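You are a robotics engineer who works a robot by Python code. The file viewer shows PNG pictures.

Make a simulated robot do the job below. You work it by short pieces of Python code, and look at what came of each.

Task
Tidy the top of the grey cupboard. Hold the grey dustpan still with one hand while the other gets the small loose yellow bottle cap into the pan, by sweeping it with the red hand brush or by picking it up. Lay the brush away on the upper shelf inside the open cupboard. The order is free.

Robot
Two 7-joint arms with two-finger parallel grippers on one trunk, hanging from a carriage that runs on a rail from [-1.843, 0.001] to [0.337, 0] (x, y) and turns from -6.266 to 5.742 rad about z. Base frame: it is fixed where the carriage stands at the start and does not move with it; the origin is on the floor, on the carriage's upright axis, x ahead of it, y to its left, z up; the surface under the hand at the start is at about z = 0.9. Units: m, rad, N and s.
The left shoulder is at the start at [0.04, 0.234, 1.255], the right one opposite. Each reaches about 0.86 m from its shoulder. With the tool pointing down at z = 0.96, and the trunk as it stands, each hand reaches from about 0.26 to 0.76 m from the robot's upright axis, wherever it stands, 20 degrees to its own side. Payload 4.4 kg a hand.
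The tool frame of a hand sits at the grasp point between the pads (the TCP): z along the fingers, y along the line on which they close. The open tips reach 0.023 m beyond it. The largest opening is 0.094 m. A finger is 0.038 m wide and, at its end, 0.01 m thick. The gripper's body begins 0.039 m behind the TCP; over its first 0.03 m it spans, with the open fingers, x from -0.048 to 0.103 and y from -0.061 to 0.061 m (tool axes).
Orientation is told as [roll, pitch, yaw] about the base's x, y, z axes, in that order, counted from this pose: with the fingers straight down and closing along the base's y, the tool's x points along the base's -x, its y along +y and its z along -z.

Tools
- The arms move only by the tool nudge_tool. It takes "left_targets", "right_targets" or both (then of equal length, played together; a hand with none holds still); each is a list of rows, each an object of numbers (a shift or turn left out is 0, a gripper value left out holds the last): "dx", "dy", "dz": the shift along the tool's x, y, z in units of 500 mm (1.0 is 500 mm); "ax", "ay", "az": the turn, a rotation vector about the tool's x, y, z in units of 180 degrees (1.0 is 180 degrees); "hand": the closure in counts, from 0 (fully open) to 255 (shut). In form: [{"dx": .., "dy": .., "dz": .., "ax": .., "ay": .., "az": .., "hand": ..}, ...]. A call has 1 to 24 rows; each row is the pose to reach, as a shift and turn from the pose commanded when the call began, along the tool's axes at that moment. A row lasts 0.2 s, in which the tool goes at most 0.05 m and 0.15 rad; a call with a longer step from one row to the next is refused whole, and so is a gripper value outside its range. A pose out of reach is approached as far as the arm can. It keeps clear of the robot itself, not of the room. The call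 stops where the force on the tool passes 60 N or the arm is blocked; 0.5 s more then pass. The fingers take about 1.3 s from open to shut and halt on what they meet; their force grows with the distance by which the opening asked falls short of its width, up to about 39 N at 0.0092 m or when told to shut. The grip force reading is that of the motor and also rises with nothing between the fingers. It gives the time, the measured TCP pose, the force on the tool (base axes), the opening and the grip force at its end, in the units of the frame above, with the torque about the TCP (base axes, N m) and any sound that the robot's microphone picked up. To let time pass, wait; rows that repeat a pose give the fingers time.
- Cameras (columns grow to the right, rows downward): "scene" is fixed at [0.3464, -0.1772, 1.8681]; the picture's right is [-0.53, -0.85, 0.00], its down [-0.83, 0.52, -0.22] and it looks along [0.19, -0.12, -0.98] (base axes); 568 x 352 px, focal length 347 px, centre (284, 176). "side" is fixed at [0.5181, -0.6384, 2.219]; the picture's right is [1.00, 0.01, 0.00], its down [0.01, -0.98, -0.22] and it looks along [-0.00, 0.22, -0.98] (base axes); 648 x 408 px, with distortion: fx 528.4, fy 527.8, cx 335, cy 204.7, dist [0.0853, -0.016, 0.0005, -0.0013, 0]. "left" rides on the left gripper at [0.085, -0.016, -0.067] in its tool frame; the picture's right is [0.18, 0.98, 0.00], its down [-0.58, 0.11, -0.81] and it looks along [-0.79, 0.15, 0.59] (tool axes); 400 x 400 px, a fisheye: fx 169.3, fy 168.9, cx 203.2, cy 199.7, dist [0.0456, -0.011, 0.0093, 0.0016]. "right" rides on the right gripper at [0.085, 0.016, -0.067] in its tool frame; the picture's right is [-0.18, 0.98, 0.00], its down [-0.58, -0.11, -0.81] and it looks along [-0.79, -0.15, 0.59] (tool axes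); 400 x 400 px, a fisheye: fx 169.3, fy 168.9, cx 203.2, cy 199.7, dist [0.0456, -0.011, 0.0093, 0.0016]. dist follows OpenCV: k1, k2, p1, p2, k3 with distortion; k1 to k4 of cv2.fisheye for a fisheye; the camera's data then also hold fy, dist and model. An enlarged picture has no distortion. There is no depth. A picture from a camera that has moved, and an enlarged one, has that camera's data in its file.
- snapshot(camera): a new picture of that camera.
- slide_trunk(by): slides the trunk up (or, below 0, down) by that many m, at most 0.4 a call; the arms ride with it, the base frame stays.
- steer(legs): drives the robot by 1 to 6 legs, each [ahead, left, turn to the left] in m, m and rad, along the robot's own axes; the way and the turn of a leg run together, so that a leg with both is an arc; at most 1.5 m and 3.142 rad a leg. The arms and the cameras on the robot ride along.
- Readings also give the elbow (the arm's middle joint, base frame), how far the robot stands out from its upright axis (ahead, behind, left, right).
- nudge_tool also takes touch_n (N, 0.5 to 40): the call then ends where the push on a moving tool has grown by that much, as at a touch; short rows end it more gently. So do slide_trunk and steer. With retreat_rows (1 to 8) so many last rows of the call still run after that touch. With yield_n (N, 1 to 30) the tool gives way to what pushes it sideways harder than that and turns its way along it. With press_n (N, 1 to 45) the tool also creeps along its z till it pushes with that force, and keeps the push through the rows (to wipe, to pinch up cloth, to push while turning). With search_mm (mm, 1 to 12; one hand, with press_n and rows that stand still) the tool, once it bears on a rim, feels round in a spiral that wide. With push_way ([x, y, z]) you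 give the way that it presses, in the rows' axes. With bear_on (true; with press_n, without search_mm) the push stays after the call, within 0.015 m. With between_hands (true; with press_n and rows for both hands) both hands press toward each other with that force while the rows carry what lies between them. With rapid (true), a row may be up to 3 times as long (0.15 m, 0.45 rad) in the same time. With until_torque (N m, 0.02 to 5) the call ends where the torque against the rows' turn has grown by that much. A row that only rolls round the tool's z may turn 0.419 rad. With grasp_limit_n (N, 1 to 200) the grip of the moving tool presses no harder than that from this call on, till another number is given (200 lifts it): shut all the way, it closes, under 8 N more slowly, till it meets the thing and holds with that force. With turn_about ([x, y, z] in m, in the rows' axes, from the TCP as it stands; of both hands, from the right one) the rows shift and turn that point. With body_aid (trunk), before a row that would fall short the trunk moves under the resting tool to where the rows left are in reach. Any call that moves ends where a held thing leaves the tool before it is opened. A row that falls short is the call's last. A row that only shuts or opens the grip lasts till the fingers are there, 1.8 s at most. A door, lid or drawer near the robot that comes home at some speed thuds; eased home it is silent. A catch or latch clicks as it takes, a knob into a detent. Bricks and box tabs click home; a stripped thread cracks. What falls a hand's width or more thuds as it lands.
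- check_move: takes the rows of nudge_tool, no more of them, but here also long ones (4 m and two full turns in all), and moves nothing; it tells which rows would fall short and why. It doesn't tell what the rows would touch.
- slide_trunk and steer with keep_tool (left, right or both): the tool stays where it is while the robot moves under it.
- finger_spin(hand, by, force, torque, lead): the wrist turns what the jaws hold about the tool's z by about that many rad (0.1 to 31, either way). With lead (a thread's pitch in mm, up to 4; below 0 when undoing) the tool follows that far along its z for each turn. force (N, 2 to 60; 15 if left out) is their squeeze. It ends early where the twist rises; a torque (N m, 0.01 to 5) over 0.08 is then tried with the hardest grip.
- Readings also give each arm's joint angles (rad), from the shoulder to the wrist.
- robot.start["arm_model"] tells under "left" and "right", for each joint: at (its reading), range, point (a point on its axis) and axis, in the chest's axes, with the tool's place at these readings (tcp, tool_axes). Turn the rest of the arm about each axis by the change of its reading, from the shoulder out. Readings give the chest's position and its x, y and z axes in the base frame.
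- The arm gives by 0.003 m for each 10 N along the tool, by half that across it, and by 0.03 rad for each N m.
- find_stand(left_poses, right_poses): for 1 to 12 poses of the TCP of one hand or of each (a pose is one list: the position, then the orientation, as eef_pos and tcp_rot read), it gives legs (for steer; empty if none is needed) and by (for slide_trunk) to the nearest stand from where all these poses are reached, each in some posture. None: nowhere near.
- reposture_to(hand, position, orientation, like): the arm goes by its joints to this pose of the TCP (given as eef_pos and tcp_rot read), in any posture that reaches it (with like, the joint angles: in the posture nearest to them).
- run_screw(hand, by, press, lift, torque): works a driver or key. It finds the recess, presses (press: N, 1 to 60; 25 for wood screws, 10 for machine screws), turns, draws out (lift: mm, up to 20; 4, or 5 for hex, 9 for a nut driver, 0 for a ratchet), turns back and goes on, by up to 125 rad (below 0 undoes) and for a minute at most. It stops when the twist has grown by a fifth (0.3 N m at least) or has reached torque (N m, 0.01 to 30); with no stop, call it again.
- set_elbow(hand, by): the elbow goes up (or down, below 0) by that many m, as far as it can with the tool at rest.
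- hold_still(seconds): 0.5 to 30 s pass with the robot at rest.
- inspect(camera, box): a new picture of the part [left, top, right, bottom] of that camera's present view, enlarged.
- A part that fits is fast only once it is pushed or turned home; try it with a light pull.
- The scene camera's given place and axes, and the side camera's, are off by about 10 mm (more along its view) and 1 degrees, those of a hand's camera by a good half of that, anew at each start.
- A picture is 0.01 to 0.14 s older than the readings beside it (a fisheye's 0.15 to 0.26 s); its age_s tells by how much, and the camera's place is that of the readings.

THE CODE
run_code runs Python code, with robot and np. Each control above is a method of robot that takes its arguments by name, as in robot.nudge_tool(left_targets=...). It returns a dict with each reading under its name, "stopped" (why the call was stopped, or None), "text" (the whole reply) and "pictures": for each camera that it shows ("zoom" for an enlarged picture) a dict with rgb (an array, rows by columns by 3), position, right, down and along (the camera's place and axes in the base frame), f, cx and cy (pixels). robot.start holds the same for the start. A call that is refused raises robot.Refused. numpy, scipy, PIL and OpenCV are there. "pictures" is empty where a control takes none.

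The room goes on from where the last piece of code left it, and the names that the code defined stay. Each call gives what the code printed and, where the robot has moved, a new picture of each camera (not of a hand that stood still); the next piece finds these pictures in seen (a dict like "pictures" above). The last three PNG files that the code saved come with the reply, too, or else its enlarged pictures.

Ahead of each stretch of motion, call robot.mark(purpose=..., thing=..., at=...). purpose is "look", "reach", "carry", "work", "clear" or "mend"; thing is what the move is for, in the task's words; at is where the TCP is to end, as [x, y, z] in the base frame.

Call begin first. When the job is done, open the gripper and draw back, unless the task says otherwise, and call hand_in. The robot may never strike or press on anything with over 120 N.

Request:
begin()

```text
The code runs in /workdir/runs/start0.
time: 0.0
left_eef_pos: [0.5265, -0.0708, 1.2021]
left_tcp_rot: [-0.001, 0.0, 0.001]
left_force: [0.2, 0.5, 0.1]
left_torque: [-0.01, 0.02, -0.04]
left_gripper_width: 0.0938
left_gripper_force: 0.0
left_joint angles: [1.47, -0.002, -1.094, 1.36, 1.354, -2.011, 1.288]
left_elbow: [0.4126, 0.2047, 1.2332]
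right_eef_pos: [0.3974, -0.4934, 1.2476]
right_tcp_rot: [-0.001, 0.0, 0.001]
right_force: [-0.5, -0.3, -0.4]
right_torque: [0.01, -0.02, 0.0]
right_gripper_width: 0.0939
right_gripper_force: 0.0
right_joint angles: [1.543, 1.424, -1.084, 1.869, 1.71, -2.011, 0.476]
right_elbow: [0.1212, -0.6012, 1.2673]
trunk travel left (down, up): [-0.392, 0.378]
robot x, y, heading: [0.0007, -0.0013, 0.001]
stands out: [0.574, 0.094, 0.302, 0.67]
chest position: [-0.0013, -0.0007, 1.2547]
chest axes: [[1.0, 0.0, 0.0], [0.0, 1.0, 0.0], [0.0, 0.0, 1.0]]
at 0 s; pictures: scene, right, left, side
```

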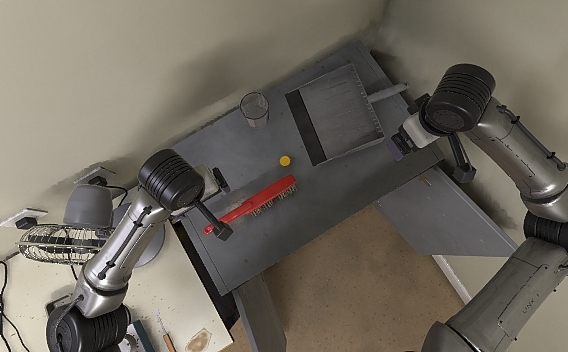

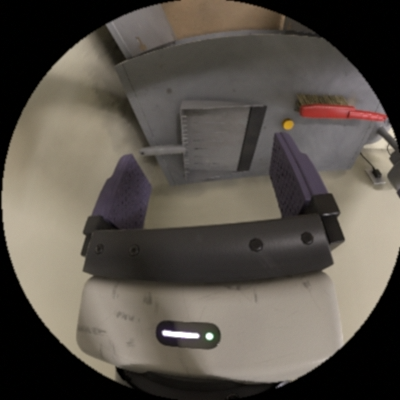

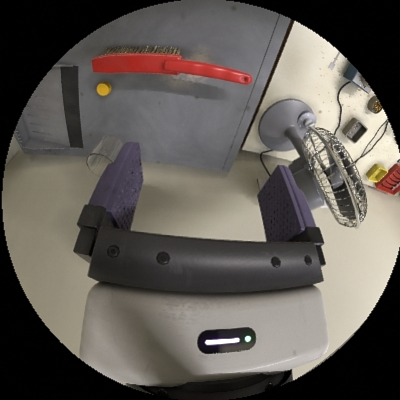

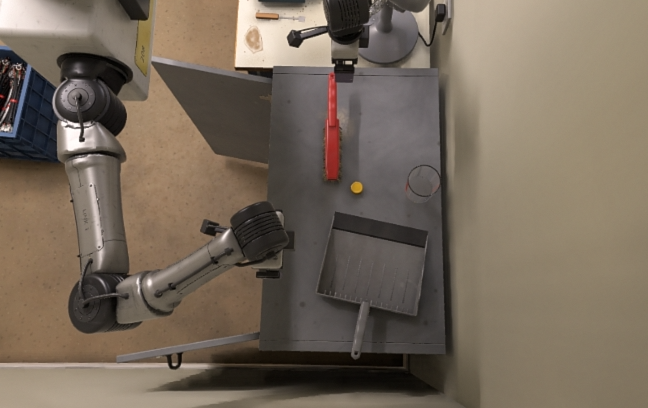

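```python
import json
print(robot.start.keys())
for k,v in robot.start['pictures'].items():
    print(k,{a:(b if a!='rgb' else b.shape) for a,b in v.items()})
print(robot.start['arm_model'])
from PIL import Image
def sv(p,n): Image.fromarray(np.asarray(p['rgb']).astype(np.uint8)).save(n)
a=robot.inspect(camera='side',box=[240,50,470,370]); print(a['text']); sv(a['pictures']['zoom'],'a.png')
b=robot.inspect(camera='scene',box=[160,30,460,300]); print(b['text']); sv(b['pictures']['zoom'],'b.png')
print({k:v for k,v in a['pictures']['zoom'].items() if k!='rgb'}, a['pictures']['zoom']['rgb'].shape)
```

```text
dict_keys(['stopped', 'text', 'time', 'left_eef_pos', 'left_tcp_rot', 'left_force', 'left_torque', 'left_gripper_width', 'left_gripper_force', 'left_joint angles', 'left_elbow', 'right_eef_pos', 'right_tcp_rot', 'right_force', 'right_torque', 'right_gripper_width', 'right_gripper_force', 'right_joint angles', 'right_elbow', 'trunk travel left (down, up)', 'robot x, y, heading', 'stands out', 'chest position', 'chest axes', 'pictures', 'arm_model'])
scene {'position': array([ 0.3464, -0.1772,  1.8681]), 'right': array([-0.5312, -0.8472,  0.    ]), 'down': array([-0.8263,  0.518 , -0.2211]), 'along': array([ 0.1873, -0.1175, -0.9752]), 'f': 346.7, 'cx': 284.0, 'cy': 176.0, 'age_s': 0.078, 'rgb': (352, 568, 3)}
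right {'position': array([ 0.3116, -0.4781,  1.316 ]), 'right': array([ 1.817e-01,  9.833e-01, -4.000e-04]), 'down': array([ 0.5802, -0.1069,  0.8075]), 'along': array([ 0.7939, -0.1469, -0.59  ]), 'f': 169.3, 'cx': 203.2, 'cy': 199.7, 'fy': 168.9, 'dist': array([ 0.0456, -0.011 ,  0.0093,  0.0016]), 'model': 'fisheye', 'age_s': 0.17, 'rgb': (400, 400, 3)}
left {'position': array([ 0.4421, -0.0872,  1.2695]), 'right': array([-0.1826,  0.9832, -0.0019]), 'down': array([0.5817, 0.1096, 0.806 ]), 'along': array([ 0.7926,  0.1461, -0.5919]), 'f': 169.3, 'cx': 203.2, 'cy': 199.7, 'fy': 168.9, 'dist': array([ 0.0456, -0.011 ,  0.0093,  0.0016]), 'model': 'fisheye', 'age_s': 0.235, 'rgb': (400, 400, 3)}
side {'position': array([ 0.5181, -0.6384,  2.219 ]), 'right': array([0.9999, 0.0112, 0.    ]), 'down': array([ 0.011 , -0.9765, -0.2152]), 'along': array([-0.0024,  0.2152, -0.9766]), 'f': 528.4, 'cx': 335.0, 'cy': 204.7, 'fy': 527.8, 'dist': array([ 0.0853, -0.016 ,  0.0005, -0.0013,  0.    ]), 'model': 'radial', 'age_s': 0.076, 'rgb': (408, 648, 3)}
{'left': {'at': [1.47009, -0.00122, -1.0945, 1.35996, 1.35507, -2.0101, 1.2884], 'range': [[-1.15192, 2.96706], [-0.40143, 2.56563], [-2.56563, 2.56563], [0.03491, 2.51327], [-2.86234, 2.86234], [-2.00713, 2.00713], [-3.00197, 3.00197]], 'point': [[0.04, 0.1614, 0.0], [0.04, 0.2344, 0.0], [0.1518, 0.2342, -0.0113], [0.414, 0.2061, -0.0234], [0.4704, 0.1214, 0.0149], [0.5263, -0.071, 0.109], [0.5263, -0.071, 0.054]], 'axis': [[0.0, -1.0, 0.0], [0.1005, 0.0, 0.9949], [-0.9949, 0.0012, 0.1005], [-0.0899, -0.4585, -0.8841], [-0.2523, 0.8692, -0.4252], [-0.9604, -0.2787, 0.0], [0.0001, 0.0, 1.0]], 'slides': [False, False, False, False, False, False, False], 'tcp': [0.5263, -0.071, -0.053], 'tool_axes': [[-1.0, -0.0001, 0.0001], [-0.0001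, 1.0, 0.0], [-0.0001, 0.0, -1.0]]}, 'right': {'at': [1.54305, 1.42332, -1.08402, 1.86977, 1.71095, -2.0101, 0.47595], 'range': [[-1.15192, 2.96706], [-0.40143, 2.56563], [-2.56563, 2.56563], [0.03491, 2.51327], [-2.86234, 2.86234], [-2.00713, 2.00713], [-3.00197, 3.00197]], 'point': [[0.04, -0.1614, 0.0], [0.04, -0.2343, 0.0], [0.0565, -0.3455, -0.0004], [0.1227, -0.6007, 0.0124], [0.219, -0.5858, 0.0606], [0.397, -0.4939, 0.1546], [0.397, -0.4939, 0.0996]], 'axis': [[0.0, -1.0, 0.0], [-0.0277, 0.0, -0.9996], [0.1468, -0.9892, -0.0041], [-0.4381, -0.0687, 0.8963], [0.8042, 0.4155, 0.425], [0.4588, -0.8885, 0.0003], [-0.0001, -0.0004, -1.0]], 'slides': [False, False, False, False, False, False, False], 'tcp': [0.397, -0.4939, -0.0074], 'tool_axes': [[-1.0, -0.0007, 0.0001], [-0.0007, 1.0, -0.0004], [-0.0001, -0.0004, -1.0]]}}
1.29 times; it has an f, cx and cy of its own
1.30 times; it has an f, cx and cy of its own
{'position': array([ 0.5181, -0.6384,  2.219 ]), 'right': array([0.9999, 0.0112, 0.    ]), 'down': array([ 0.011 , -0.9765, -0.2152]), 'along': array([-0.0024,  0.2152, -0.9766]), 'f': 682.5, 'cx': 298.2, 'cy': 198.6, 'age_s': 0.076} (411, 648, 3)
at 0 s; pictures: a.png, b.png
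```

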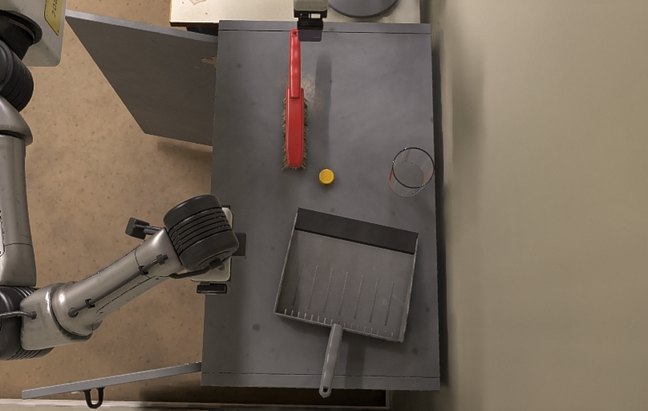

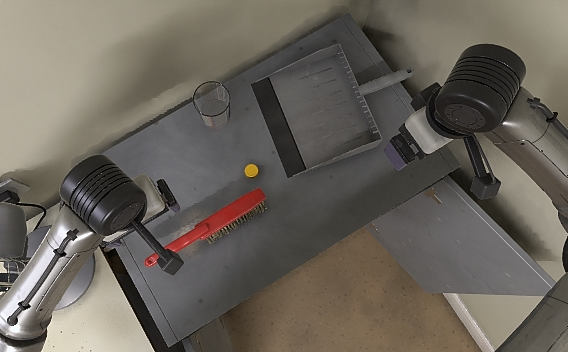

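```python
Z={}
def zoom(cam,box,name):
    r=robot.inspect(camera=cam,box=box); p=r['pictures']['zoom']; Z[name]=p; sv(p,name+'.png'); print(name,r['text'],p['rgb'].shape); return p
zoom('side',[290,60,390,200],'s1')
zoom('scene',[195,145,310,245],'c1')
zoom('left',[70,20,270,120],'l1')
```

```text
s1 2.95 times; it has an f, cx and cy of its own (411, 648, 3)
c1 3.52 times; it has an f, cx and cy of its own (352, 568, 3)
l1 0.85 times; it has an f, cx and cy of its own (400, 400, 3)
at 0 s; pictures: s1.png, c1.png, l1.png
```

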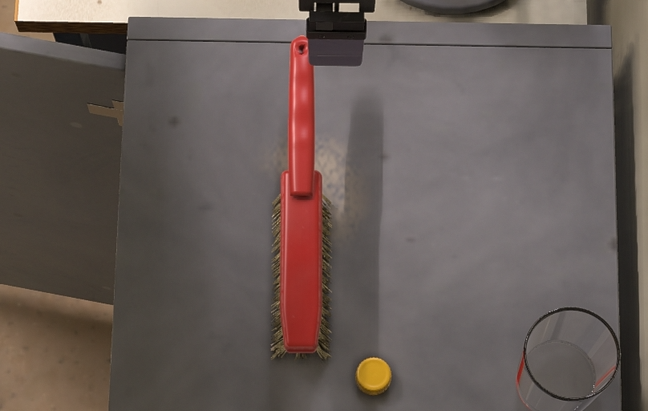

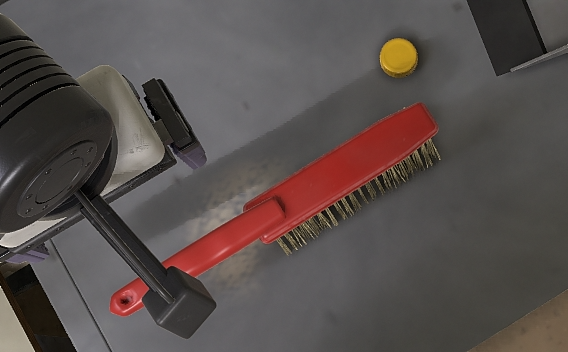

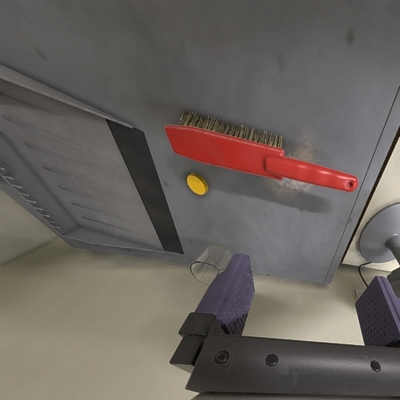

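```python
zoom('side',[300,200,450,370],'s2')
zoom('scene',[275,50,420,175],'c2')
zoom('right',[120,70,310,200],'r2')
```

```text
s2 2.43 times; it has an f, cx and cy of its own (411, 648, 3)
c2 2.82 times; it has an f, cx and cy of its own (352, 568, 3)
r2 1.52 times; it has an f, cx and cy of its own (400, 400, 3)
at 0 s; pictures: s2.png, c2.png, r2.png
```

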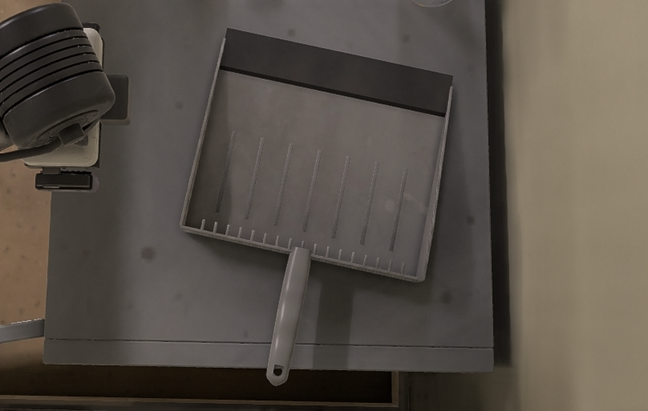

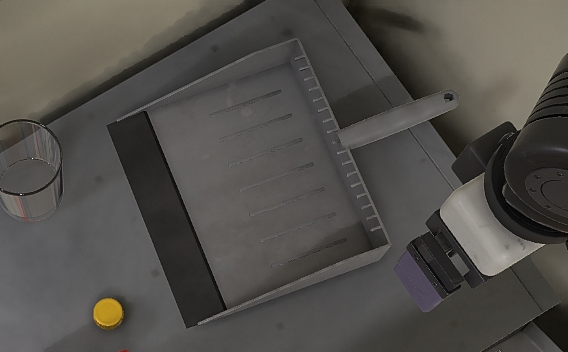

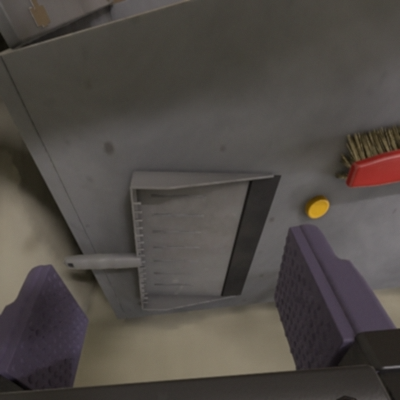

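```python
import cv2
np.set_printoptions(precision=4,suppress=True,linewidth=160)
def ray(p,uv):
    f=p['f'];fy=p.get('fy',f)
    K=np.array([[f,0,p['cx']],[0,fy,p['cy']],[0,0,1.]])
    pt=np.array([[uv]],float)
    m=p.get('model')
    if m=='fisheye': n=cv2.fisheye.undistortPoints(pt,K,np.array(p['dist'],float))[0,0]
    elif m: n=cv2.undistortPoints(pt,K,np.array(p['dist'],float))[0,0]
    else: n=[(uv[0]-p['cx'])/f,(uv[1]-p['cy'])/fy]
    d=n[0]*np.array(p['right'])+n[1]*np.array(p['down'])+np.array(p['along'])
    return np.array(p['position']),d/np.linalg.norm(d)
def proj(p,X):
    X=np.atleast_2d(np.array(X,float))-p['position']
    c=np.stack([X@p['right'],X@p['down'],X@p['along']],1)
    f=p['f'];fy=p.get('fy',f)
    K=np.array([[f,0,p['cx']],[0,fy,p['cy']],[0,0,1.]])
    m=p.get('model')
    if m=='fisheye':
        r=np.hypot(c[:,0],c[:,1]); th=np.arctan2(r,c[:,2]); k=p['dist']
        td=th*(1+k[0]*th**2+k[1]*th**4+k[2]*th**6+k[3]*th**8)
        return np.stack([f*td*c[:,0]/r+p['cx'],fy*td*c[:,1]/r+p['cy']],1)
    return cv2.projectPoints(c,np.zeros(3),np.zeros(3),K,np.array(p.get('dist',np.zeros(5)),float))[0][:,0]
def tri(*obs):
    A=np.zeros((3,3));b=np.zeros(3);rs=[]
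    for p,uv in obs:
        o,d=ray(p,uv);M=np.eye(3)-np.outer(d,d);A+=M;b+=M@o;rs.append((o,M))
    X=np.linalg.solve(A,b)
    return X,np.array([np.linalg.norm(M@(X-o)) for o,M in rs])
def onz(p,uv,z):
    o,d=ray(p,uv);return o+d*(z-o[2])/d[2]
S=robot.start['pictures']
print('cap',tri((Z['s1'],(373,375)),(Z['c1'],(398,56)),(Z['l1'],(196,185)),(Z['r2'],(319,209))))
print('cap fixed',tri((Z['s1'],(373,375)),(Z['c1'],(398,56))))
print('cap hands',tri((Z['l1'],(196,185)),(Z['r2'],(319,209))))
print('brush hole',tri((Z['s1'],(301,47)),(Z['c1'],(126,299)),(Z['l1'],(350,184))))
print('brush tip',tri((Z['s1'],(300,349)),(Z['c1'],(428,116)),(Z['l1'],(169,139))))
print('brush handle root',tri((Z['s1'],(301,194)),(Z['c1'],(280,207)),(Z['l1'],(266,165))))
print('pan hole',tri((Z['s2'],(278,371)),(Z['c2'],(449,97)),(Z['r2'],(71,265))))
print('pan handle root',tri((Z['s2'],(301,249)),(Z['c2'],(341,138)),(Z['r2'],(140,262))))
print('pan lip near',tri((Z['s2'],(227,28)),(Z['c2'],(186,328)),(Z['r2'],(281,176))))
print('pan lip far',tri((Z['s2'],(453,75)),(Z['c2'],(107,125)),(Z['r2'],(241,294))))
print('pan back near',tri((Z['s2'],(181,228)),(Z['c2'],(389,244)),(Z['r2'],(131,187))))
print('pan back far',tri((Z['s2'],(423,281)),(Z['c2'],(299,39)),(Z['r2'],(141,310))))
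for nm,uv in dict(a=(273,67),b=(437,69),c=(445,353),d=(259,350)).items(): print(nm,onz(S['side'],uv,0.9))
for nm,uv in dict(a=(221,294),c=(359,40),d=(444,158)).items(): print(nm,onz(S['scene'],uv,0.9))
print(tri((S['side'],(273,67)),(S['scene'],(221,294))))
print(tri((S['side'],(445,353)),(S['scene'],(359,40))))
print(tri((S['side'],(259,350)),(S['scene'],(444,158)),(S['right'],(115,66))))
```

```text
cap (array([ 0.5648, -0.2991,  0.9088]), array([0.0077, 0.0192, 0.0101, 0.0181]))
cap fixed (array([ 0.5651, -0.3132,  0.9332]), array([0.0041, 0.0041]))
cap hands (array([ 0.5601, -0.2841,  0.9122]), array([0.0042, 0.0042]))
brush hole (array([ 0.4995, -0.0311,  0.9857]), array([0.0063, 0.0151, 0.0198]))
brush tip (array([ 0.5059, -0.2966,  0.9363]), array([0.0065, 0.0117, 0.0064]))
brush handle root (array([ 0.5059, -0.1573,  0.9395]), array([0.0056, 0.0163, 0.0113]))
pan hole (array([ 0.5644, -0.7108,  0.951 ]), array([0.0038, 0.0164, 0.0147]))
pan handle root (array([ 0.5855, -0.5939,  0.947 ]), array([0.0043, 0.0164, 0.0173]))
pan lip near (array([ 0.5056, -0.3652,  0.9194]), array([0.0105, 0.0098, 0.0183]))
pan lip far (array([ 0.7412, -0.4117,  0.9045]), array([0.0086, 0.0165, 0.0209]))
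pan back near (array([ 0.4675, -0.5731,  0.9429]), array([0.0053, 0.0142, 0.017 ]))
pan back far (array([ 0.7036, -0.6237,  0.9444]), array([0.0046, 0.0152, 0.0149]))
a [0.3438 0.0305 0.9   ]
b [0.7849 0.0292 0.9   ]
c [ 0.7815 -0.7073  0.9   ]
d [ 0.3374 -0.7058  0.9   ]
a [0.3488 0.0189 0.9   ]
c [ 0.7785 -0.7263  0.9   ]
d [ 0.3314 -0.715   0.9   ]
(array([0.3488, 0.0112, 0.938 ]), array([0.0001, 0.0001]))
(array([ 0.7707, -0.7081,  0.929 ]), array([0.0054, 0.0054]))
(array([ 0.3296, -0.7073,  0.8858]), array([0.0058, 0.0137, 0.0146]))
at 0 s; pictures: none, as the robot has not moved
```

```python
zoom('side',[0,0,280,180],'s3')
zoom('scene',[0,150,240,340],'c3')
zoom('side',[280,0,480,90],'s4')
print(robot.find_stand(left_poses=[[0.56,-0.29,0.925,0,0,-0.3],[0.59,-0.47,0.935,0,0,-0.3]],right_poses=[[0.575,-0.65,0.945,0,0,-1.745]]))
```

```text
s3 2.30 times; it has an f, cx and cy of its own (411, 648, 3)
c3 1.85 times; it has an f, cx and cy of its own (352, 568, 3)
s4 3.26 times; it has an f, cx and cy of its own (411, 648, 3)
{'stopped': None, 'text': 'legs: [[0.3335, -0.0002, 0.0], [0.0, 0.0, -1.047]]\nby: -0.1', 'legs': [[0.3335, -0.0002, 0.0], [0.0, 0.0, -1.047]], 'by': -0.1, 'pictures': {}}
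at 0 s; pictures: scene, side, s3.png, c3.png, s4.png
```

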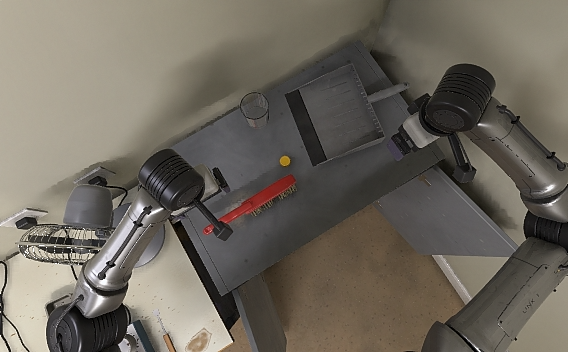

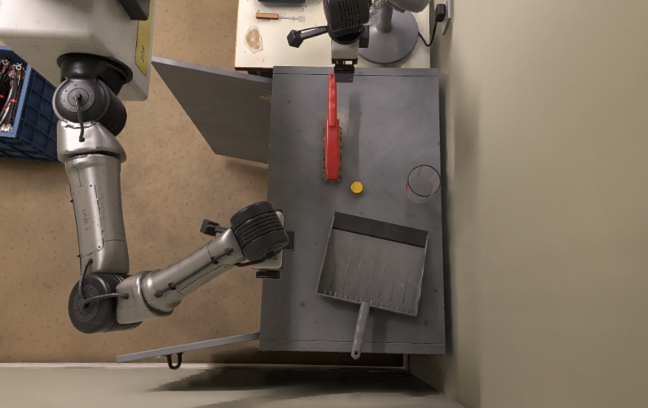

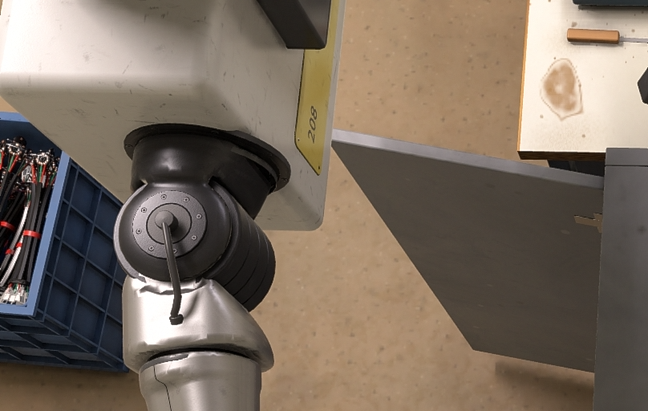

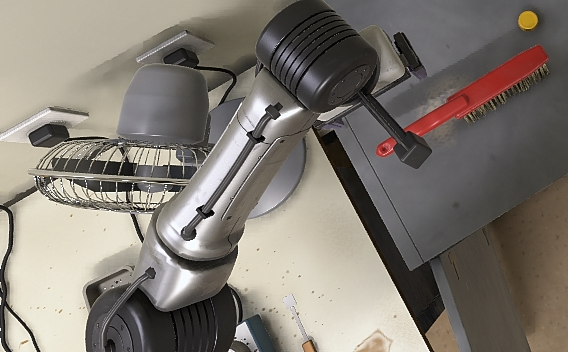

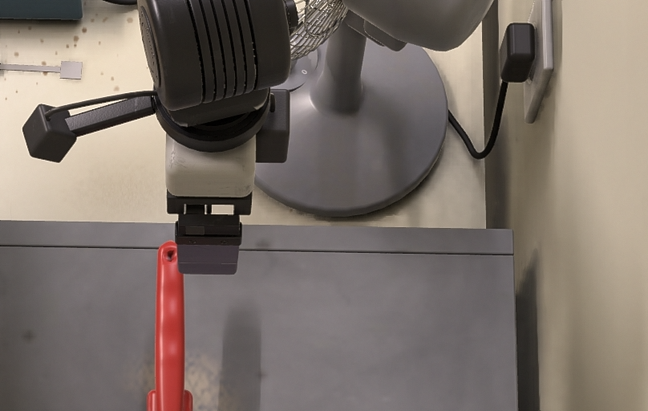

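```python
zoom('left',[250,80,390,240],'l3')
zoom('right',[110,0,320,90],'r3')
zoom('scene',[375,55,500,195],'c4')
```

```text
l3 0.93 times; it has an f, cx and cy of its own (400, 400, 3)
r3 0.55 times; it has an f, cx and cy of its own (400, 400, 3)
c4 2.51 times; it has an f, cx and cy of its own (352, 568, 3)
at 0 s; pictures: l3.png, r3.png, c4.png
```

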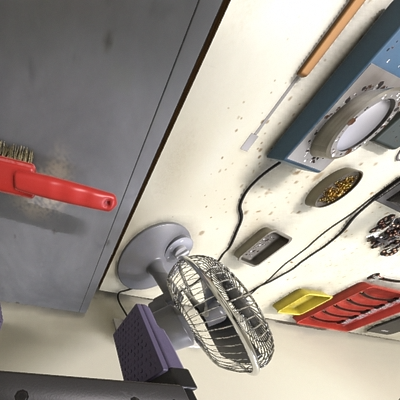

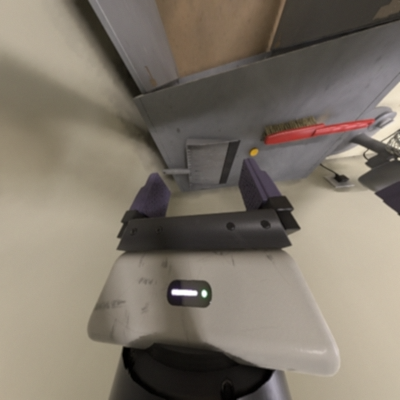

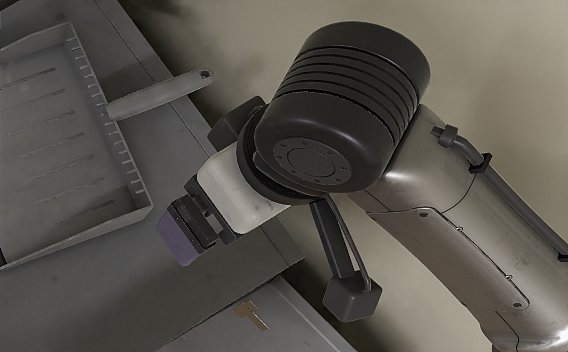

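```python
def onplane(p,uv,ax,val):
    o,d=ray(p,uv);return o+d*(val-o[ax])/d[ax]
# trunk
print('trunk back top corner (x=-0.094)',onplane(Z['s3'],(-5,85),0,-0.094))
for y in (-0.11,-0.13,-0.15,-0.16):
    print(y,'front top',onplane(Z['s3'],(215,80),1,y),'front bottom',onplane(Z['s3'],(321,229),1,y))
# left door
t=onz(Z['s3'],(332,140),0.88);print('door free top',t,'hinge top',onz(Z['s3'],(603,188),0.88),'bottom',onplane(Z['s3'],(473,349),0,t[0]),onplane(Z['s3'],(473,349),1,t[1]))
print('right door',onz(S['side'],(117,358),0.88),onz(S['side'],(259,336),0.88))
print('wall',onz(S['side'],(100,363),0.0),onz(S['side'],(400,367),0.0))
print('back wall',onz(S['side'],(409,360),0.0))
# fan
print('fan motor',tri((Z['c3'],(165,100)),(Z['s4'],(425,-15)),(Z['l3'],(175,320))))
print('fan cage centre',tri((Z['c3'],(128,175)),(Z['l3'],(220,312))))
print('fan base',tri((Z['s4'],(338,120)),(Z['l3'],(155,258))))
print('crate',[onz(S['side'],(28,66),z) for z in (0.3,0.4,0.5)],onz(S['side'],(58,160),0))
from scipy.spatial.transform import Rotation as Rot
from scipy.optimize import least_squares
AM=robot.start['arm_model']
def fk(h,q):
    m=AM[h];R=np.eye(3);t=np.zeros(3);pts=[]
    for i in range(7):
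        p=np.array(m['point'][i]);a=np.array(m['axis'][i]);a=a/np.linalg.norm(a)
        pts.append(R@p+t)
        Ri=Rot.from_rotvec(a*(q[i]-m['at'][i])).as_matrix()
        t=t+R@(p-Ri@p);R=R@Ri
    return R@np.array(m['tcp'])+t, R@np.array(m['tool_axes']).T, np.array(pts)
for h in ('left','right'):
    p,R,pts=fk(h,[0,0,0,0,0,0,0]);print(h,p,R,pts,sep='\n')
    for q4 in (0.035,0.2,0.4,0.6,0.8):
        p,R,pts=fk(h,[0,0,0,q4,0,0,0]);print(q4,np.linalg.norm(pts[5]-pts[1]))
```

```text
trunk back top corner (x=-0.094) [-0.094  -0.1343  1.327 ]
-0.11 front top [ 0.0676 -0.11    1.2959] front bottom [ 0.0509 -0.11    0.9885]
-0.13 front top [ 0.0847 -0.13    1.3308] front bottom [ 0.0686 -0.13    1.0351]
-0.15 front top [ 0.1017 -0.15    1.3657] front bottom [ 0.0863 -0.15    1.0817]
-0.16 front top [ 0.1102 -0.16    1.3832] front bottom [ 0.0951 -0.16    1.105 ]
door free top [0.013  0.0506 0.88  ] hinge top [ 0.3396 -0.0077  0.88  ] bottom [0.013  0.0379 0.11  ] [0.0035 0.0506 0.0702]
right door [-0.0018 -0.7248  0.88  ] [ 0.333  -0.6741  0.88  ]
wall [-0.4067 -0.7999  0.    ] [ 0.78   -0.8108  0.    ]
back wall [ 0.8165 -0.7837  0.    ]
fan motor (array([0.6841, 0.1815, 1.0258]), array([0.0261, 0.0185, 0.0438]))
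fan cage centre (array([0.6078, 0.2312, 1.0607]), array([0.0188, 0.0188]))
fan base (array([0.6565, 0.2594, 0.7172]), array([0.0215, 0.0215]))
crate [array([-0.6644,  0.3149,  0.3   ]), array([-0.6027,  0.2652,  0.4   ]), array([-0.5411,  0.2155,  0.5   ])] [-0.6746  0.0338  0.    ]
left
[ 0.04    0.2345 -0.862 ]
[[-1.     -0.      0.0001]
 [-0.      1.     -0.0001]
 [-0.0001 -0.0001 -1.    ]]
[[ 0.04    0.1614  0.    ]
 [ 0.04    0.2344  0.    ]
 [ 0.04    0.2343 -0.1124]
 [ 0.0713  0.2343 -0.3745]
 [ 0.04    0.2344 -0.4786]
 [ 0.04    0.2345 -0.7   ]
 [ 0.04    0.2345 -0.755 ]]
0.035 0.7009697178194031
0.2 0.7027468402799041
0.4 0.698524300062915
0.6 0.6873569096760085
0.8 0.6693579746883056
right
[ 0.0401 -0.2344 -0.8619]
[[-1.      0.0001  0.0002]
 [ 0.0001  1.     -0.0003]
 [-0.0002 -0.0003 -1.    ]]
[[ 0.04   -0.1614  0.    ]
 [ 0.04   -0.2343  0.    ]
 [ 0.0401 -0.2343 -0.1124]
 [ 0.0713 -0.2344 -0.3745]
 [ 0.0401 -0.2344 -0.4786]
 [ 0.0401 -0.2345 -0.6999]
 [ 0.0401 -0.2344 -0.7549]]
0.035 0.7009122294857508
0.2 0.7026930421630113
0.4 0.6984756141833707
0.6 0.6873139905885941
0.8 0.6693214269132347
at 0 s; pictures: none, as the robot has not moved
```

```python
from PIL import ImageDraw
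def overlay(p,ptsl,name,scale=2):
    im=Image.fromarray(np.asarray(p['rgb']).astype(np.uint8)); im=im.resize((im.width*scale,im.height*scale),Image.LANCZOS); d=ImageDraw.Draw(im)
    cols=['lime','cyan','magenta','yellow','white','orange']
    for i,pts in enumerate(ptsl):
        for u,v in proj(p,pts):
            u=(u+.5)*scale;v=(v+.5)*scale; d.ellipse([u-1.5,v-1.5,u+1.5,v+1.5],fill=cols[i%6])
    im.save(name)
def ring(c,yaw,r,tilt=0):
    t=np.linspace(0,2*np.pi,120); n=np.array([np.cos(yaw)*np.cos(tilt),np.sin(yaw)*np.cos(tilt),np.sin(tilt)]); a=np.array([-np.sin(yaw),np.cos(yaw),0]); b=np.cross(n,a)
    return c+r*(np.outer(np.cos(t),a)+np.outer(np.sin(t),b))
obs=[(Z['c3'],[(28,172),(80,176),(130,179),(185,182)]),(Z['l3'],[(181,258),(205,282),(228,310),(247,343),(256,370)])]
def res(x):
    P=ring(x[:3],x[3],x[4],x[5]);out=[]
    for p,uvs in obs:
        q=proj(p,P)
        for uv in uvs: out.append(np.min(np.linalg.norm(q-uv,axis=1)))
    q=proj(Z['c3'],P);out.append(q[:,0].min()-28)
    q=proj(Z['l3'],P);out+= [q[:,1].min()-256,q[:,1].max()-373, x[5]*10]
    return out
s=least_squares(res,[0.6,0.23,1.06,-0.6,0.12,0],diff_step=1e-3);print(s.x,s.cost)
FAN=ring(s.x[:3],s.x[3],s.x[4],s.x[5]);print(FAN.min(0),FAN.max(0))
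overlay(Z['c3'],[FAN],'a.png');overlay(Z['l3'],[FAN],'b.png')
def Rz(a): return Rot.from_euler('z',a).as_matrix()
def armpts(h,q,c,hd,zc):
    p,R,pts=fk(h,q);P=np.vstack([pts[1:],p])
    L=np.vstack([np.linspace(P[i],P[i+1],8) for i in range(len(P)-1)])
    return L@Rz(hd).T+[c,0,zc]
for u in np.linspace(0,1,9):
    L=armpts('left',AM['left']['at'],0.22*u,-0.67*u,1.255)
    print(u,np.min(np.linalg.norm(L[:,None]-FAN[None],axis=2)))
```

```text
[ 0.6025  0.2152  1.0543 -0.6842  0.1202  0.0446] 33.568598614349
[0.5265 0.122  0.9342] [0.6786 0.3084 1.1744]
0.0 0.14807972872243347
0.125 0.1245189115055594
0.25 0.10256711577195689
0.375 0.10594535554128262
0.5 0.12151608222100606
0.625 0.13068654336436078
0.75 0.13696311391543017
0.875 0.1392815230431527
1.0 0.13612167644077136
at 0 s; pictures: a.png, b.png
```

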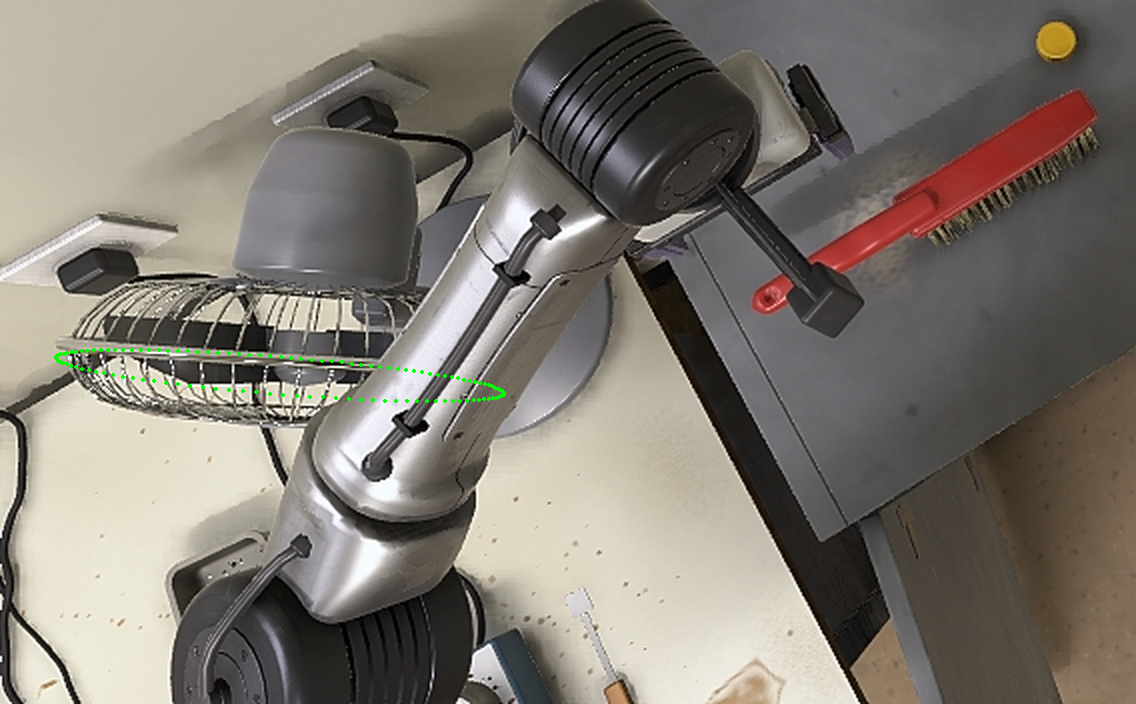

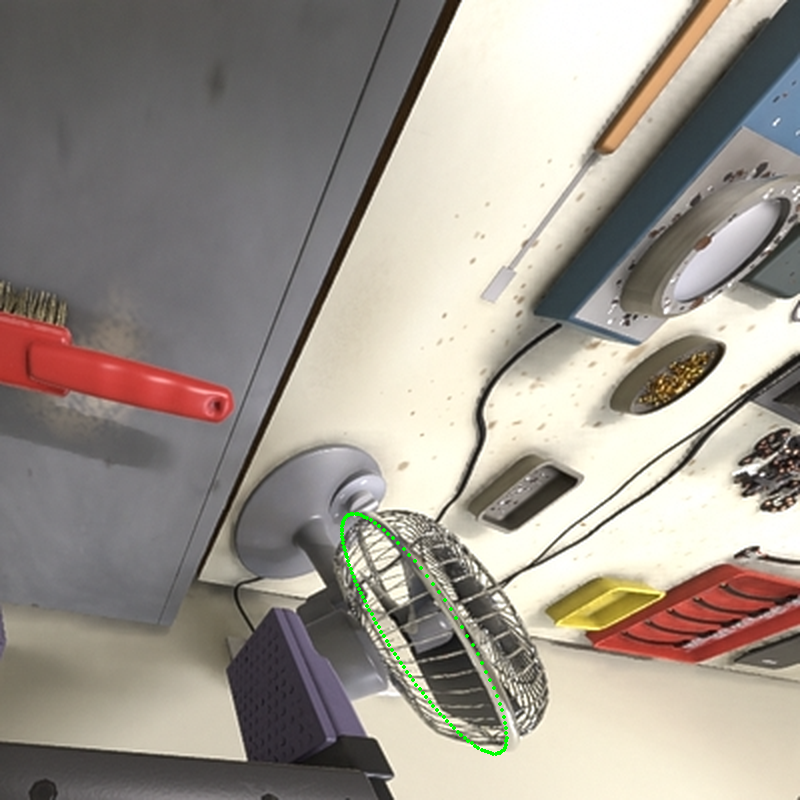

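```python
R0=np.diag([-1.,1,-1])
def Rt(rpy): return Rot.from_euler('xyz',rpy).as_matrix()@R0
def rpy(R): return Rot.from_matrix(R@R0.T).as_euler('xyz')
def jac(h,q):
    p,R,_=fk(h,q);J=np.zeros((6,7))
    for i in range(7):
        d=np.zeros(7);d[i]=1e-5;p2,R2,_=fk(h,q+d);J[:3,i]=(p2-p)/1e-5;J[3:,i]=Rot.from_matrix(R2@R.T).as_rotvec()/1e-5
    return p,R,J
def ik(h,q,P,R,st,it=30):
    c,hd,zc=st;P=Rz(hd).T@(np.array(P)-[c,0,zc]);R=Rz(hd).T@R;q=np.array(q,float);lim=np.array(AM[h]['range'])
    for k in range(it):
        p,Rc,J=jac(h,q);e=np.r_[P-p,Rot.from_matrix(R@Rc.T).as_rotvec()]
        if np.linalg.norm(e)<1e-4:break
        for _ in range(2):
            dq=J.T@np.linalg.solve(J@J.T+1e-4*np.eye(6),e)
            bad=((q<=lim[:,0]+1e-6)&(dq<0))|((q>=lim[:,1]-1e-6)&(dq>0))
            if not bad.any():break
            J[:,bad]=0
        q=np.clip(q+dq*min(1,0.3/max(1e-9,abs(dq).max())),lim[:,0],lim[:,1])
    return q,np.linalg.norm(e)
def world(h,q,st):
    c,hd,zc=st;p,R,pts=fk(h,q);return Rz(hd)@p+[c,0,zc],Rz(hd)@R,pts@Rz(hd).T+[c,0,zc]
def simpath(h,q,ways,st,n=10,fan=True):
    for P,R in ways:
        p0,Rs,_=world(h,q,st);rv=Rot.from_matrix(R@Rs.T).as_rotvec();em=0
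        for u in np.linspace(0,1,n+1)[1:]:
            q,e=ik(h,q,p0+u*(np.array(P)-p0),Rot.from_rotvec(rv*u).as_matrix()@Rs,st);em=max(em,e)
        L=armpts(h,q,*st)
        print(h,np.array(P),'q',q.round(2),'err %.4f'%em,'elbow',world(h,q,st)[2][3].round(3),'wrist',world(h,q,st)[2][5].round(3),'fan %.3f'%np.min(np.linalg.norm(L[:,None]-FAN[None],axis=2)) if fan else '')
    return q
def elbow_up(h,q,by,st):
    q=np.array(q,float);P,R,pts=world(h,q,st);z0=pts[3][2]
    for k in range(200):
        _,_,J=jac(h,q);nv=np.linalg.svd(J)[2][-1]
        if (world(h,q+0.01*nv,st)[2][3][2]-world(h,q,st)[2][3][2])*by<0:nv=-nv
        q,e=ik(h,q+0.02*nv,P,R,st)
        if abs(world(h,q,st)[2][3][2]-z0)>=abs(by):break
    return q
for up in (0,0.12):
    q=np.array(AM['left']['at'])
    if up:q=elbow_up('left',q,up,(0,0,1.255))
    st=(0.22,-0.67,1.255);print(up,q,world('left',q,st)[0],world('left',q,st)[2][3])
    Rl=Rt([0,0,-0.6])
    simpath('left',q,[([0.56,-0.29,1.02],Rl),([0.56,-0.29,0.925],Rl),([0.57,-0.36,0.98],Rl),([0.585,-0.465,0.93],Rl)],st)
qr=simpath('right',np.array(AM['right']['at']),[([0.572,-0.67,1.04],Rt([0,0,-1.745])),([0.572,-0.67,0.95],Rt([0,0,-1.745]))],st)
```

```text
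0 [ 1.4701 -0.0012 -1.0945  1.36    1.3551 -2.0101  1.2884] [ 0.5884 -0.3825  1.202 ] [ 0.6725 -0.0955  1.2316]
left [ 0.56 -0.29  1.02] q [ 1.12  0.24 -1.25  1.81  1.17 -1.86  1.51] err 0.0000 elbow [ 0.698 -0.005  1.101] wrist [ 0.56  -0.29   1.182] fan 0.078
left [ 0.56  -0.29   0.925] q [ 1.    0.25 -1.35  1.72  1.03 -1.7   1.44] err 0.0000 elbow [0.683 0.012 1.06 ] wrist [ 0.56  -0.29   1.087] fan 0.060
left [ 0.57 -0.36  0.98] q [ 1.12  0.09 -1.29  1.49  1.1  -1.74  1.36] err 0.0000 elbow [ 0.667 -0.051  1.1  ] wrist [ 0.57  -0.36   1.142] fan 0.094
left [ 0.585 -0.465  0.93 ] q [ 1.17 -0.24 -1.32  0.78  1.06 -1.52  1.05] err 0.0000 elbow [ 0.583 -0.139  1.123] wrist [ 0.585 -0.465  1.092] fan 0.135
0.12 [ 1.8419  0.0756 -1.6446  1.3599  1.8461 -1.5772  1.2752] [ 0.5884 -0.3825  1.202 ] [ 0.6794 -0.0686  1.3534]
left [ 0.56 -0.29  1.02] q [ 1.63  0.25 -1.85  1.81  1.57 -1.3   1.62] err 0.0000 elbow [ 0.726 -0.022  1.269] wrist [ 0.56  -0.29   1.182] fan 0.133
left [ 0.56  -0.29   0.925] q [ 1.49  0.21 -1.95  1.72  1.42 -1.19  1.62] err 0.0000 elbow [ 0.718 -0.032  1.212] wrist [ 0.56  -0.29   1.087] fan 0.119
left [ 0.57 -0.36  0.98] q [ 1.54  0.09 -1.86  1.49  1.57 -1.28  1.47] err 0.0000 elbow [ 0.693 -0.072  1.236] wrist [ 0.57  -0.36   1.142] fan 0.136
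left [ 0.585 -0.465  0.93 ] q [ 1.39 -0.24 -1.85  0.78  1.61 -1.28  1.11] err 0.0000 elbow [ 0.597 -0.151  1.183] wrist [ 0.585 -0.465  1.092] fan 0.150
right [ 0.572 -0.67   1.04 ] q [ 1.38  0.51 -1.29  0.9   1.32 -1.61  1.43] err 0.0001 elbow [ 0.272 -0.541  1.198] wrist [ 0.572 -0.67   1.202] fan 0.565
right [ 0.572 -0.67   0.95 ] q [ 1.26  0.46 -1.31  0.78  1.29 -1.46  1.38] err 0.0001 elbow [ 0.282 -0.526  1.157] wrist [ 0.572 -0.67   1.112] fan 0.565
at 0 s; pictures: none, as the robot has not moved
```

```python
for up in (0.18,0.22):
    q=elbow_up('left',np.array(AM['left']['at']),up,(0,0,1.255))
    st=(0.22,-0.68,1.255);print(up,q,world('left',q,st)[0],world('left',q,st)[2][3])
    Rl=Rt([0,0,-0.68])
    simpath('left',q,[([0.56,-0.29,1.02],Rl),([0.56,-0.29,0.925],Rl),([0.57,-0.36,0.98],Rl),([0.585,-0.465,0.93],Rl)],st)
qr=simpath('right',np.array(AM['right']['at']),[([0.572,-0.67,1.04],Rt([0,0,-1.745])),([0.572,-0.67,0.95],Rt([0,0,-1.745]))],st)
def Rtilt(head,th):
    # tool leaning: points toward heading 'head', th from straight down, camera on the upper/front side
    d=np.array([np.cos(head),np.sin(head),0]);z=d*np.sin(th)+np.array([0,0,-np.cos(th)]);x=d*np.cos(th)+np.array([0,0,np.sin(th)]);return np.stack([x,np.cross(z,x),z],1)
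th=np.radians(50)
qb=simpath('right',qr,[([0.572,-0.67,1.04],Rt([0,0,-1.745])),([0.505,-0.33,1.02],Rtilt(np.pi/2,th)),([0.505,-0.25,0.945],Rtilt(np.pi/2,th)),([0.505,-0.25,1.02],Rtilt(np.pi/2,th))],st)
```

```text
0.18 [ 2.0315  0.0344 -1.924   1.3599  2.1016 -1.3739  1.1883] [ 0.5846 -0.3861  1.202 ] [ 0.6533 -0.0701  1.4122]
left [ 0.56 -0.29  1.02] q [ 1.89  0.14 -2.16  1.82  1.79 -0.99  1.52] err 0.0000 elbow [ 0.696 -0.049  1.356] wrist [ 0.56  -0.29   1.182] fan 0.163
left [ 0.56  -0.29   0.925] q [ 1.73  0.08 -2.27  1.73  1.64 -0.88  1.56] err 0.0000 elbow [ 0.693 -0.074  1.293] wrist [ 0.56  -0.29   1.087] fan 0.153
left [ 0.57 -0.36  0.98] q [ 1.75  0.01 -2.15  1.5   1.83 -1.02  1.37] err 0.0000 elbow [ 0.672 -0.095  1.305] wrist [ 0.57  -0.36   1.142] fan 0.160
left [ 0.585 -0.465  0.93 ] q [ 1.5  -0.27 -2.11  0.8   1.9  -1.16  1.02] err 0.0000 elbow [ 0.593 -0.162  1.214] wrist [ 0.585 -0.465  1.092] fan 0.160
0.22 [ 2.1729 -0.0362 -2.1428  1.3598  2.3327 -1.2299  1.0758] [ 0.5846 -0.3861  1.202 ] [ 0.6201 -0.0734  1.4525]
left [ 0.56 -0.29  1.02] q [ 2.08 -0.02 -2.4   1.82  2.06 -0.73  1.39] err 0.0000 elbow [ 0.644 -0.077  1.416] wrist [ 0.56  -0.29   1.182] fan 0.180
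left [ 0.56  -0.29   0.925] q [ 1.9  -0.11 -2.52  1.73  1.94 -0.59  1.47] err 0.0000 elbow [ 0.639 -0.115  1.352] wrist [ 0.56  -0.29   1.087] fan 0.175
left [ 0.57 -0.36  0.98] q [ 1.9  -0.12 -2.37  1.5   2.1  -0.82  1.26] err 0.0000 elbow [ 0.635 -0.118  1.352] wrist [ 0.57  -0.36   1.142] fan 0.175
left [ 0.585 -0.465  0.93 ] q [ 1.58 -0.33 -2.33  0.8   2.17 -1.06  0.96] err 0.0000 elbow [ 0.58  -0.172  1.236] wrist [ 0.585 -0.465  1.092] fan 0.169
right [ 0.572 -0.67   1.04 ] q [ 1.38  0.49 -1.29  0.88  1.32 -1.61  1.42] err 0.0001 elbow [ 0.273 -0.538  1.198] wrist [ 0.572 -0.67   1.202] fan 0.566
right [ 0.572 -0.67   0.95 ] q [ 1.27  0.44 -1.31  0.76  1.29 -1.46  1.37] err 0.0001 elbow [ 0.284 -0.523  1.157] wrist [ 0.572 -0.67   1.112] fan 0.566
right [ 0.572 -0.67   1.04 ] q [ 1.38  0.49 -1.29  0.88  1.32 -1.61  1.42] err 0.0001 elbow [ 0.273 -0.538  1.198] wrist [ 0.572 -0.67   1.202] fan 0.566
right [ 0.505 -0.33   1.02 ] q [ 0.93  0.61 -1.06  1.79  1.91 -1.47  1.92] err 0.0001 elbow [ 0.19  -0.526  1.075] wrist [ 0.505 -0.454  1.124] fan 0.453
right [ 0.505 -0.25   0.945] q [ 0.81  0.52 -1.16  1.82  1.73 -1.32  1.96] err 0.0000 elbow [ 0.2   -0.491  1.029] wrist [ 0.505 -0.374  1.049] fan 0.383
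right [ 0.505 -0.25   1.02 ] q [ 0.9   0.53 -1.11  1.92  1.81 -1.37  2.11] err 0.0000 elbow [ 0.214 -0.507  1.057] wrist [ 0.505 -0.374  1.124] fan 0.374
at 0 s; pictures: none, as the robot has not moved
```

```python
HIST=[('start',S)]
robot.mark(purpose='reach',thing='grey dustpan and yellow bottle cap (left elbow raised over the fan)',at=[0.585,-0.386,1.202])
r=robot.set_elbow(hand='left',by=0.18);print(r['text'])
if r['left_elbow'][2]>1.33 and not r['stopped']:
    r=robot.steer(legs=[[0.2114,0.0748,-0.68]]);print(r['text'])
last=r
```

```text
time: 1.6
left_eef_pos: [0.5266, -0.0707, 1.2017]
left_tcp_rot: [-0.001, 0.0, 0.001]
left_force: [-0.1, 0.3, 0.5]
left_torque: [0.02, 0.01, -0.02]
left_gripper_width: 0.0938
left_gripper_force: 0.0
left_joint angles: [2.037, 0.033, -1.932, 1.36, 2.108, -1.368, 1.185]
left_elbow: [0.3792, 0.2153, 1.4121]
right_eef_pos: [0.3974, -0.4934, 1.2475]
right_tcp_rot: [-0.001, 0.0, 0.001]
right_force: [0.3, -0.1, 0.3]
right_torque: [0.02, 0.03, 0.02]
right_gripper_width: 0.0939
right_gripper_force: 0.0
right_joint angles: [1.543, 1.424, -1.084, 1.869, 1.71, -2.011, 0.476]
right_elbow: [0.1212, -0.6012, 1.2673]
trunk travel left (down, up): [-0.392, 0.378]
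robot x, y, heading: [0.0007, -0.0013, 0.001]
stands out: [0.577, 0.094, 0.302, 0.67]
chest position: [-0.0013, -0.0007, 1.2546]
chest axes: [[1.0, 0.0, 0.0], [0.0, 1.0, 0.0], [0.0, 0.0, 1.0]]
time: 4.0
left_eef_pos: [0.5865, -0.3839, 1.2012]
left_tcp_rot: [0.001, -0.002, -0.673]
left_force: [-1.2, -0.7, 0.1]
left_torque: [-0.02, 0.01, 0.02]
left_gripper_width: 0.0938
left_gripper_force: 0.0
left_joint angles: [2.035, 0.033, -1.929, 1.36, 2.107, -1.37, 1.187]
left_elbow: [0.6526, -0.0676, 1.4118]
right_eef_pos: [0.2218, -0.6341, 1.2492]
right_tcp_rot: [0.001, 0.001, -0.671]
right_force: [-1.0, -0.5, -0.7]
right_torque: [-0.02, -0.01, -0.03]
right_gripper_width: 0.0939
right_gripper_force: 0.0
right_joint angles: [1.543, 1.424, -1.084, 1.869, 1.71, -2.011, 0.476]
right_elbow: [-0.0605, -0.5479, 1.2648]
trunk travel left (down, up): [-0.392, 0.378]
robot x, y, heading: [0.2204, 0.0001, -0.673]
stands out: [0.576, 0.094, 0.302, 0.67]
chest position: [0.2187, 0.0001, 1.2559]
chest axes: [[0.7819, -0.6234, -0.0002], [0.6234, 0.7819, -0.0003], [0.0003, 0.0001, 1.0]]
at 4 s; pictures: scene, right, left, side
```

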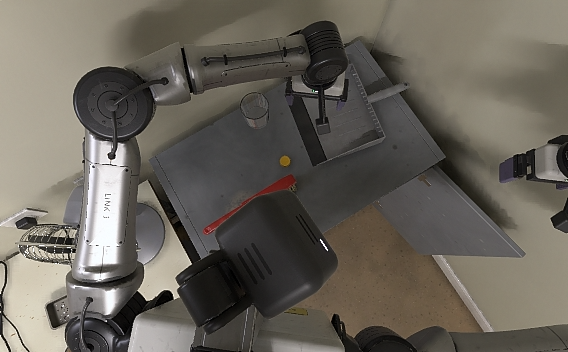

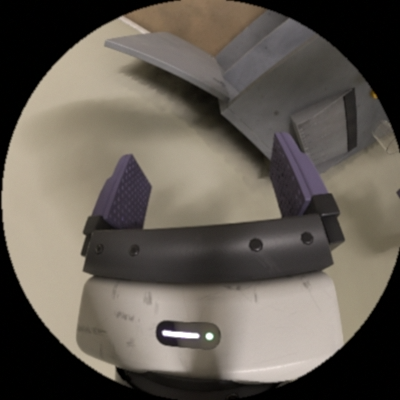

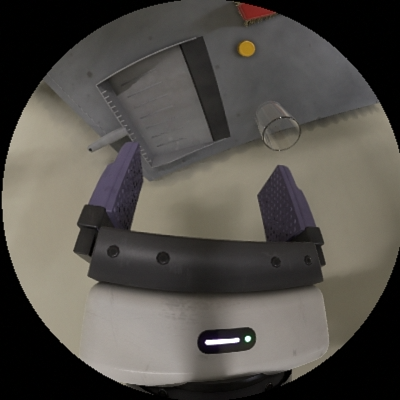

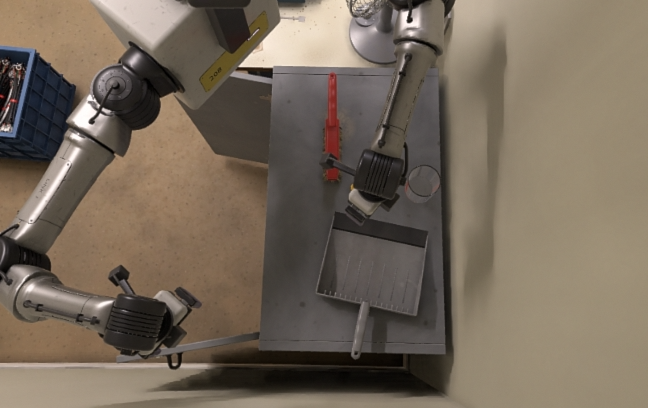

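```python
P1=dict(seen)
zoom('right',[215,5,305,95],'r4')
zoom('right',[280,75,385,175],'r5')
zoom('left',[80,30,265,180],'l4')
for n in ('r4','r5','l4'): overlay(Z[n],[],n+'.png')
```

```text
r4 1.14 times; it has an f, cx and cy of its own (400, 400, 3)
r5 1.19 times; it has an f, cx and cy of its own (400, 400, 3)
l4 0.87 times; it has an f, cx and cy of its own (400, 400, 3)
at 4 s; pictures: r4.png, r5.png, l4.png
```

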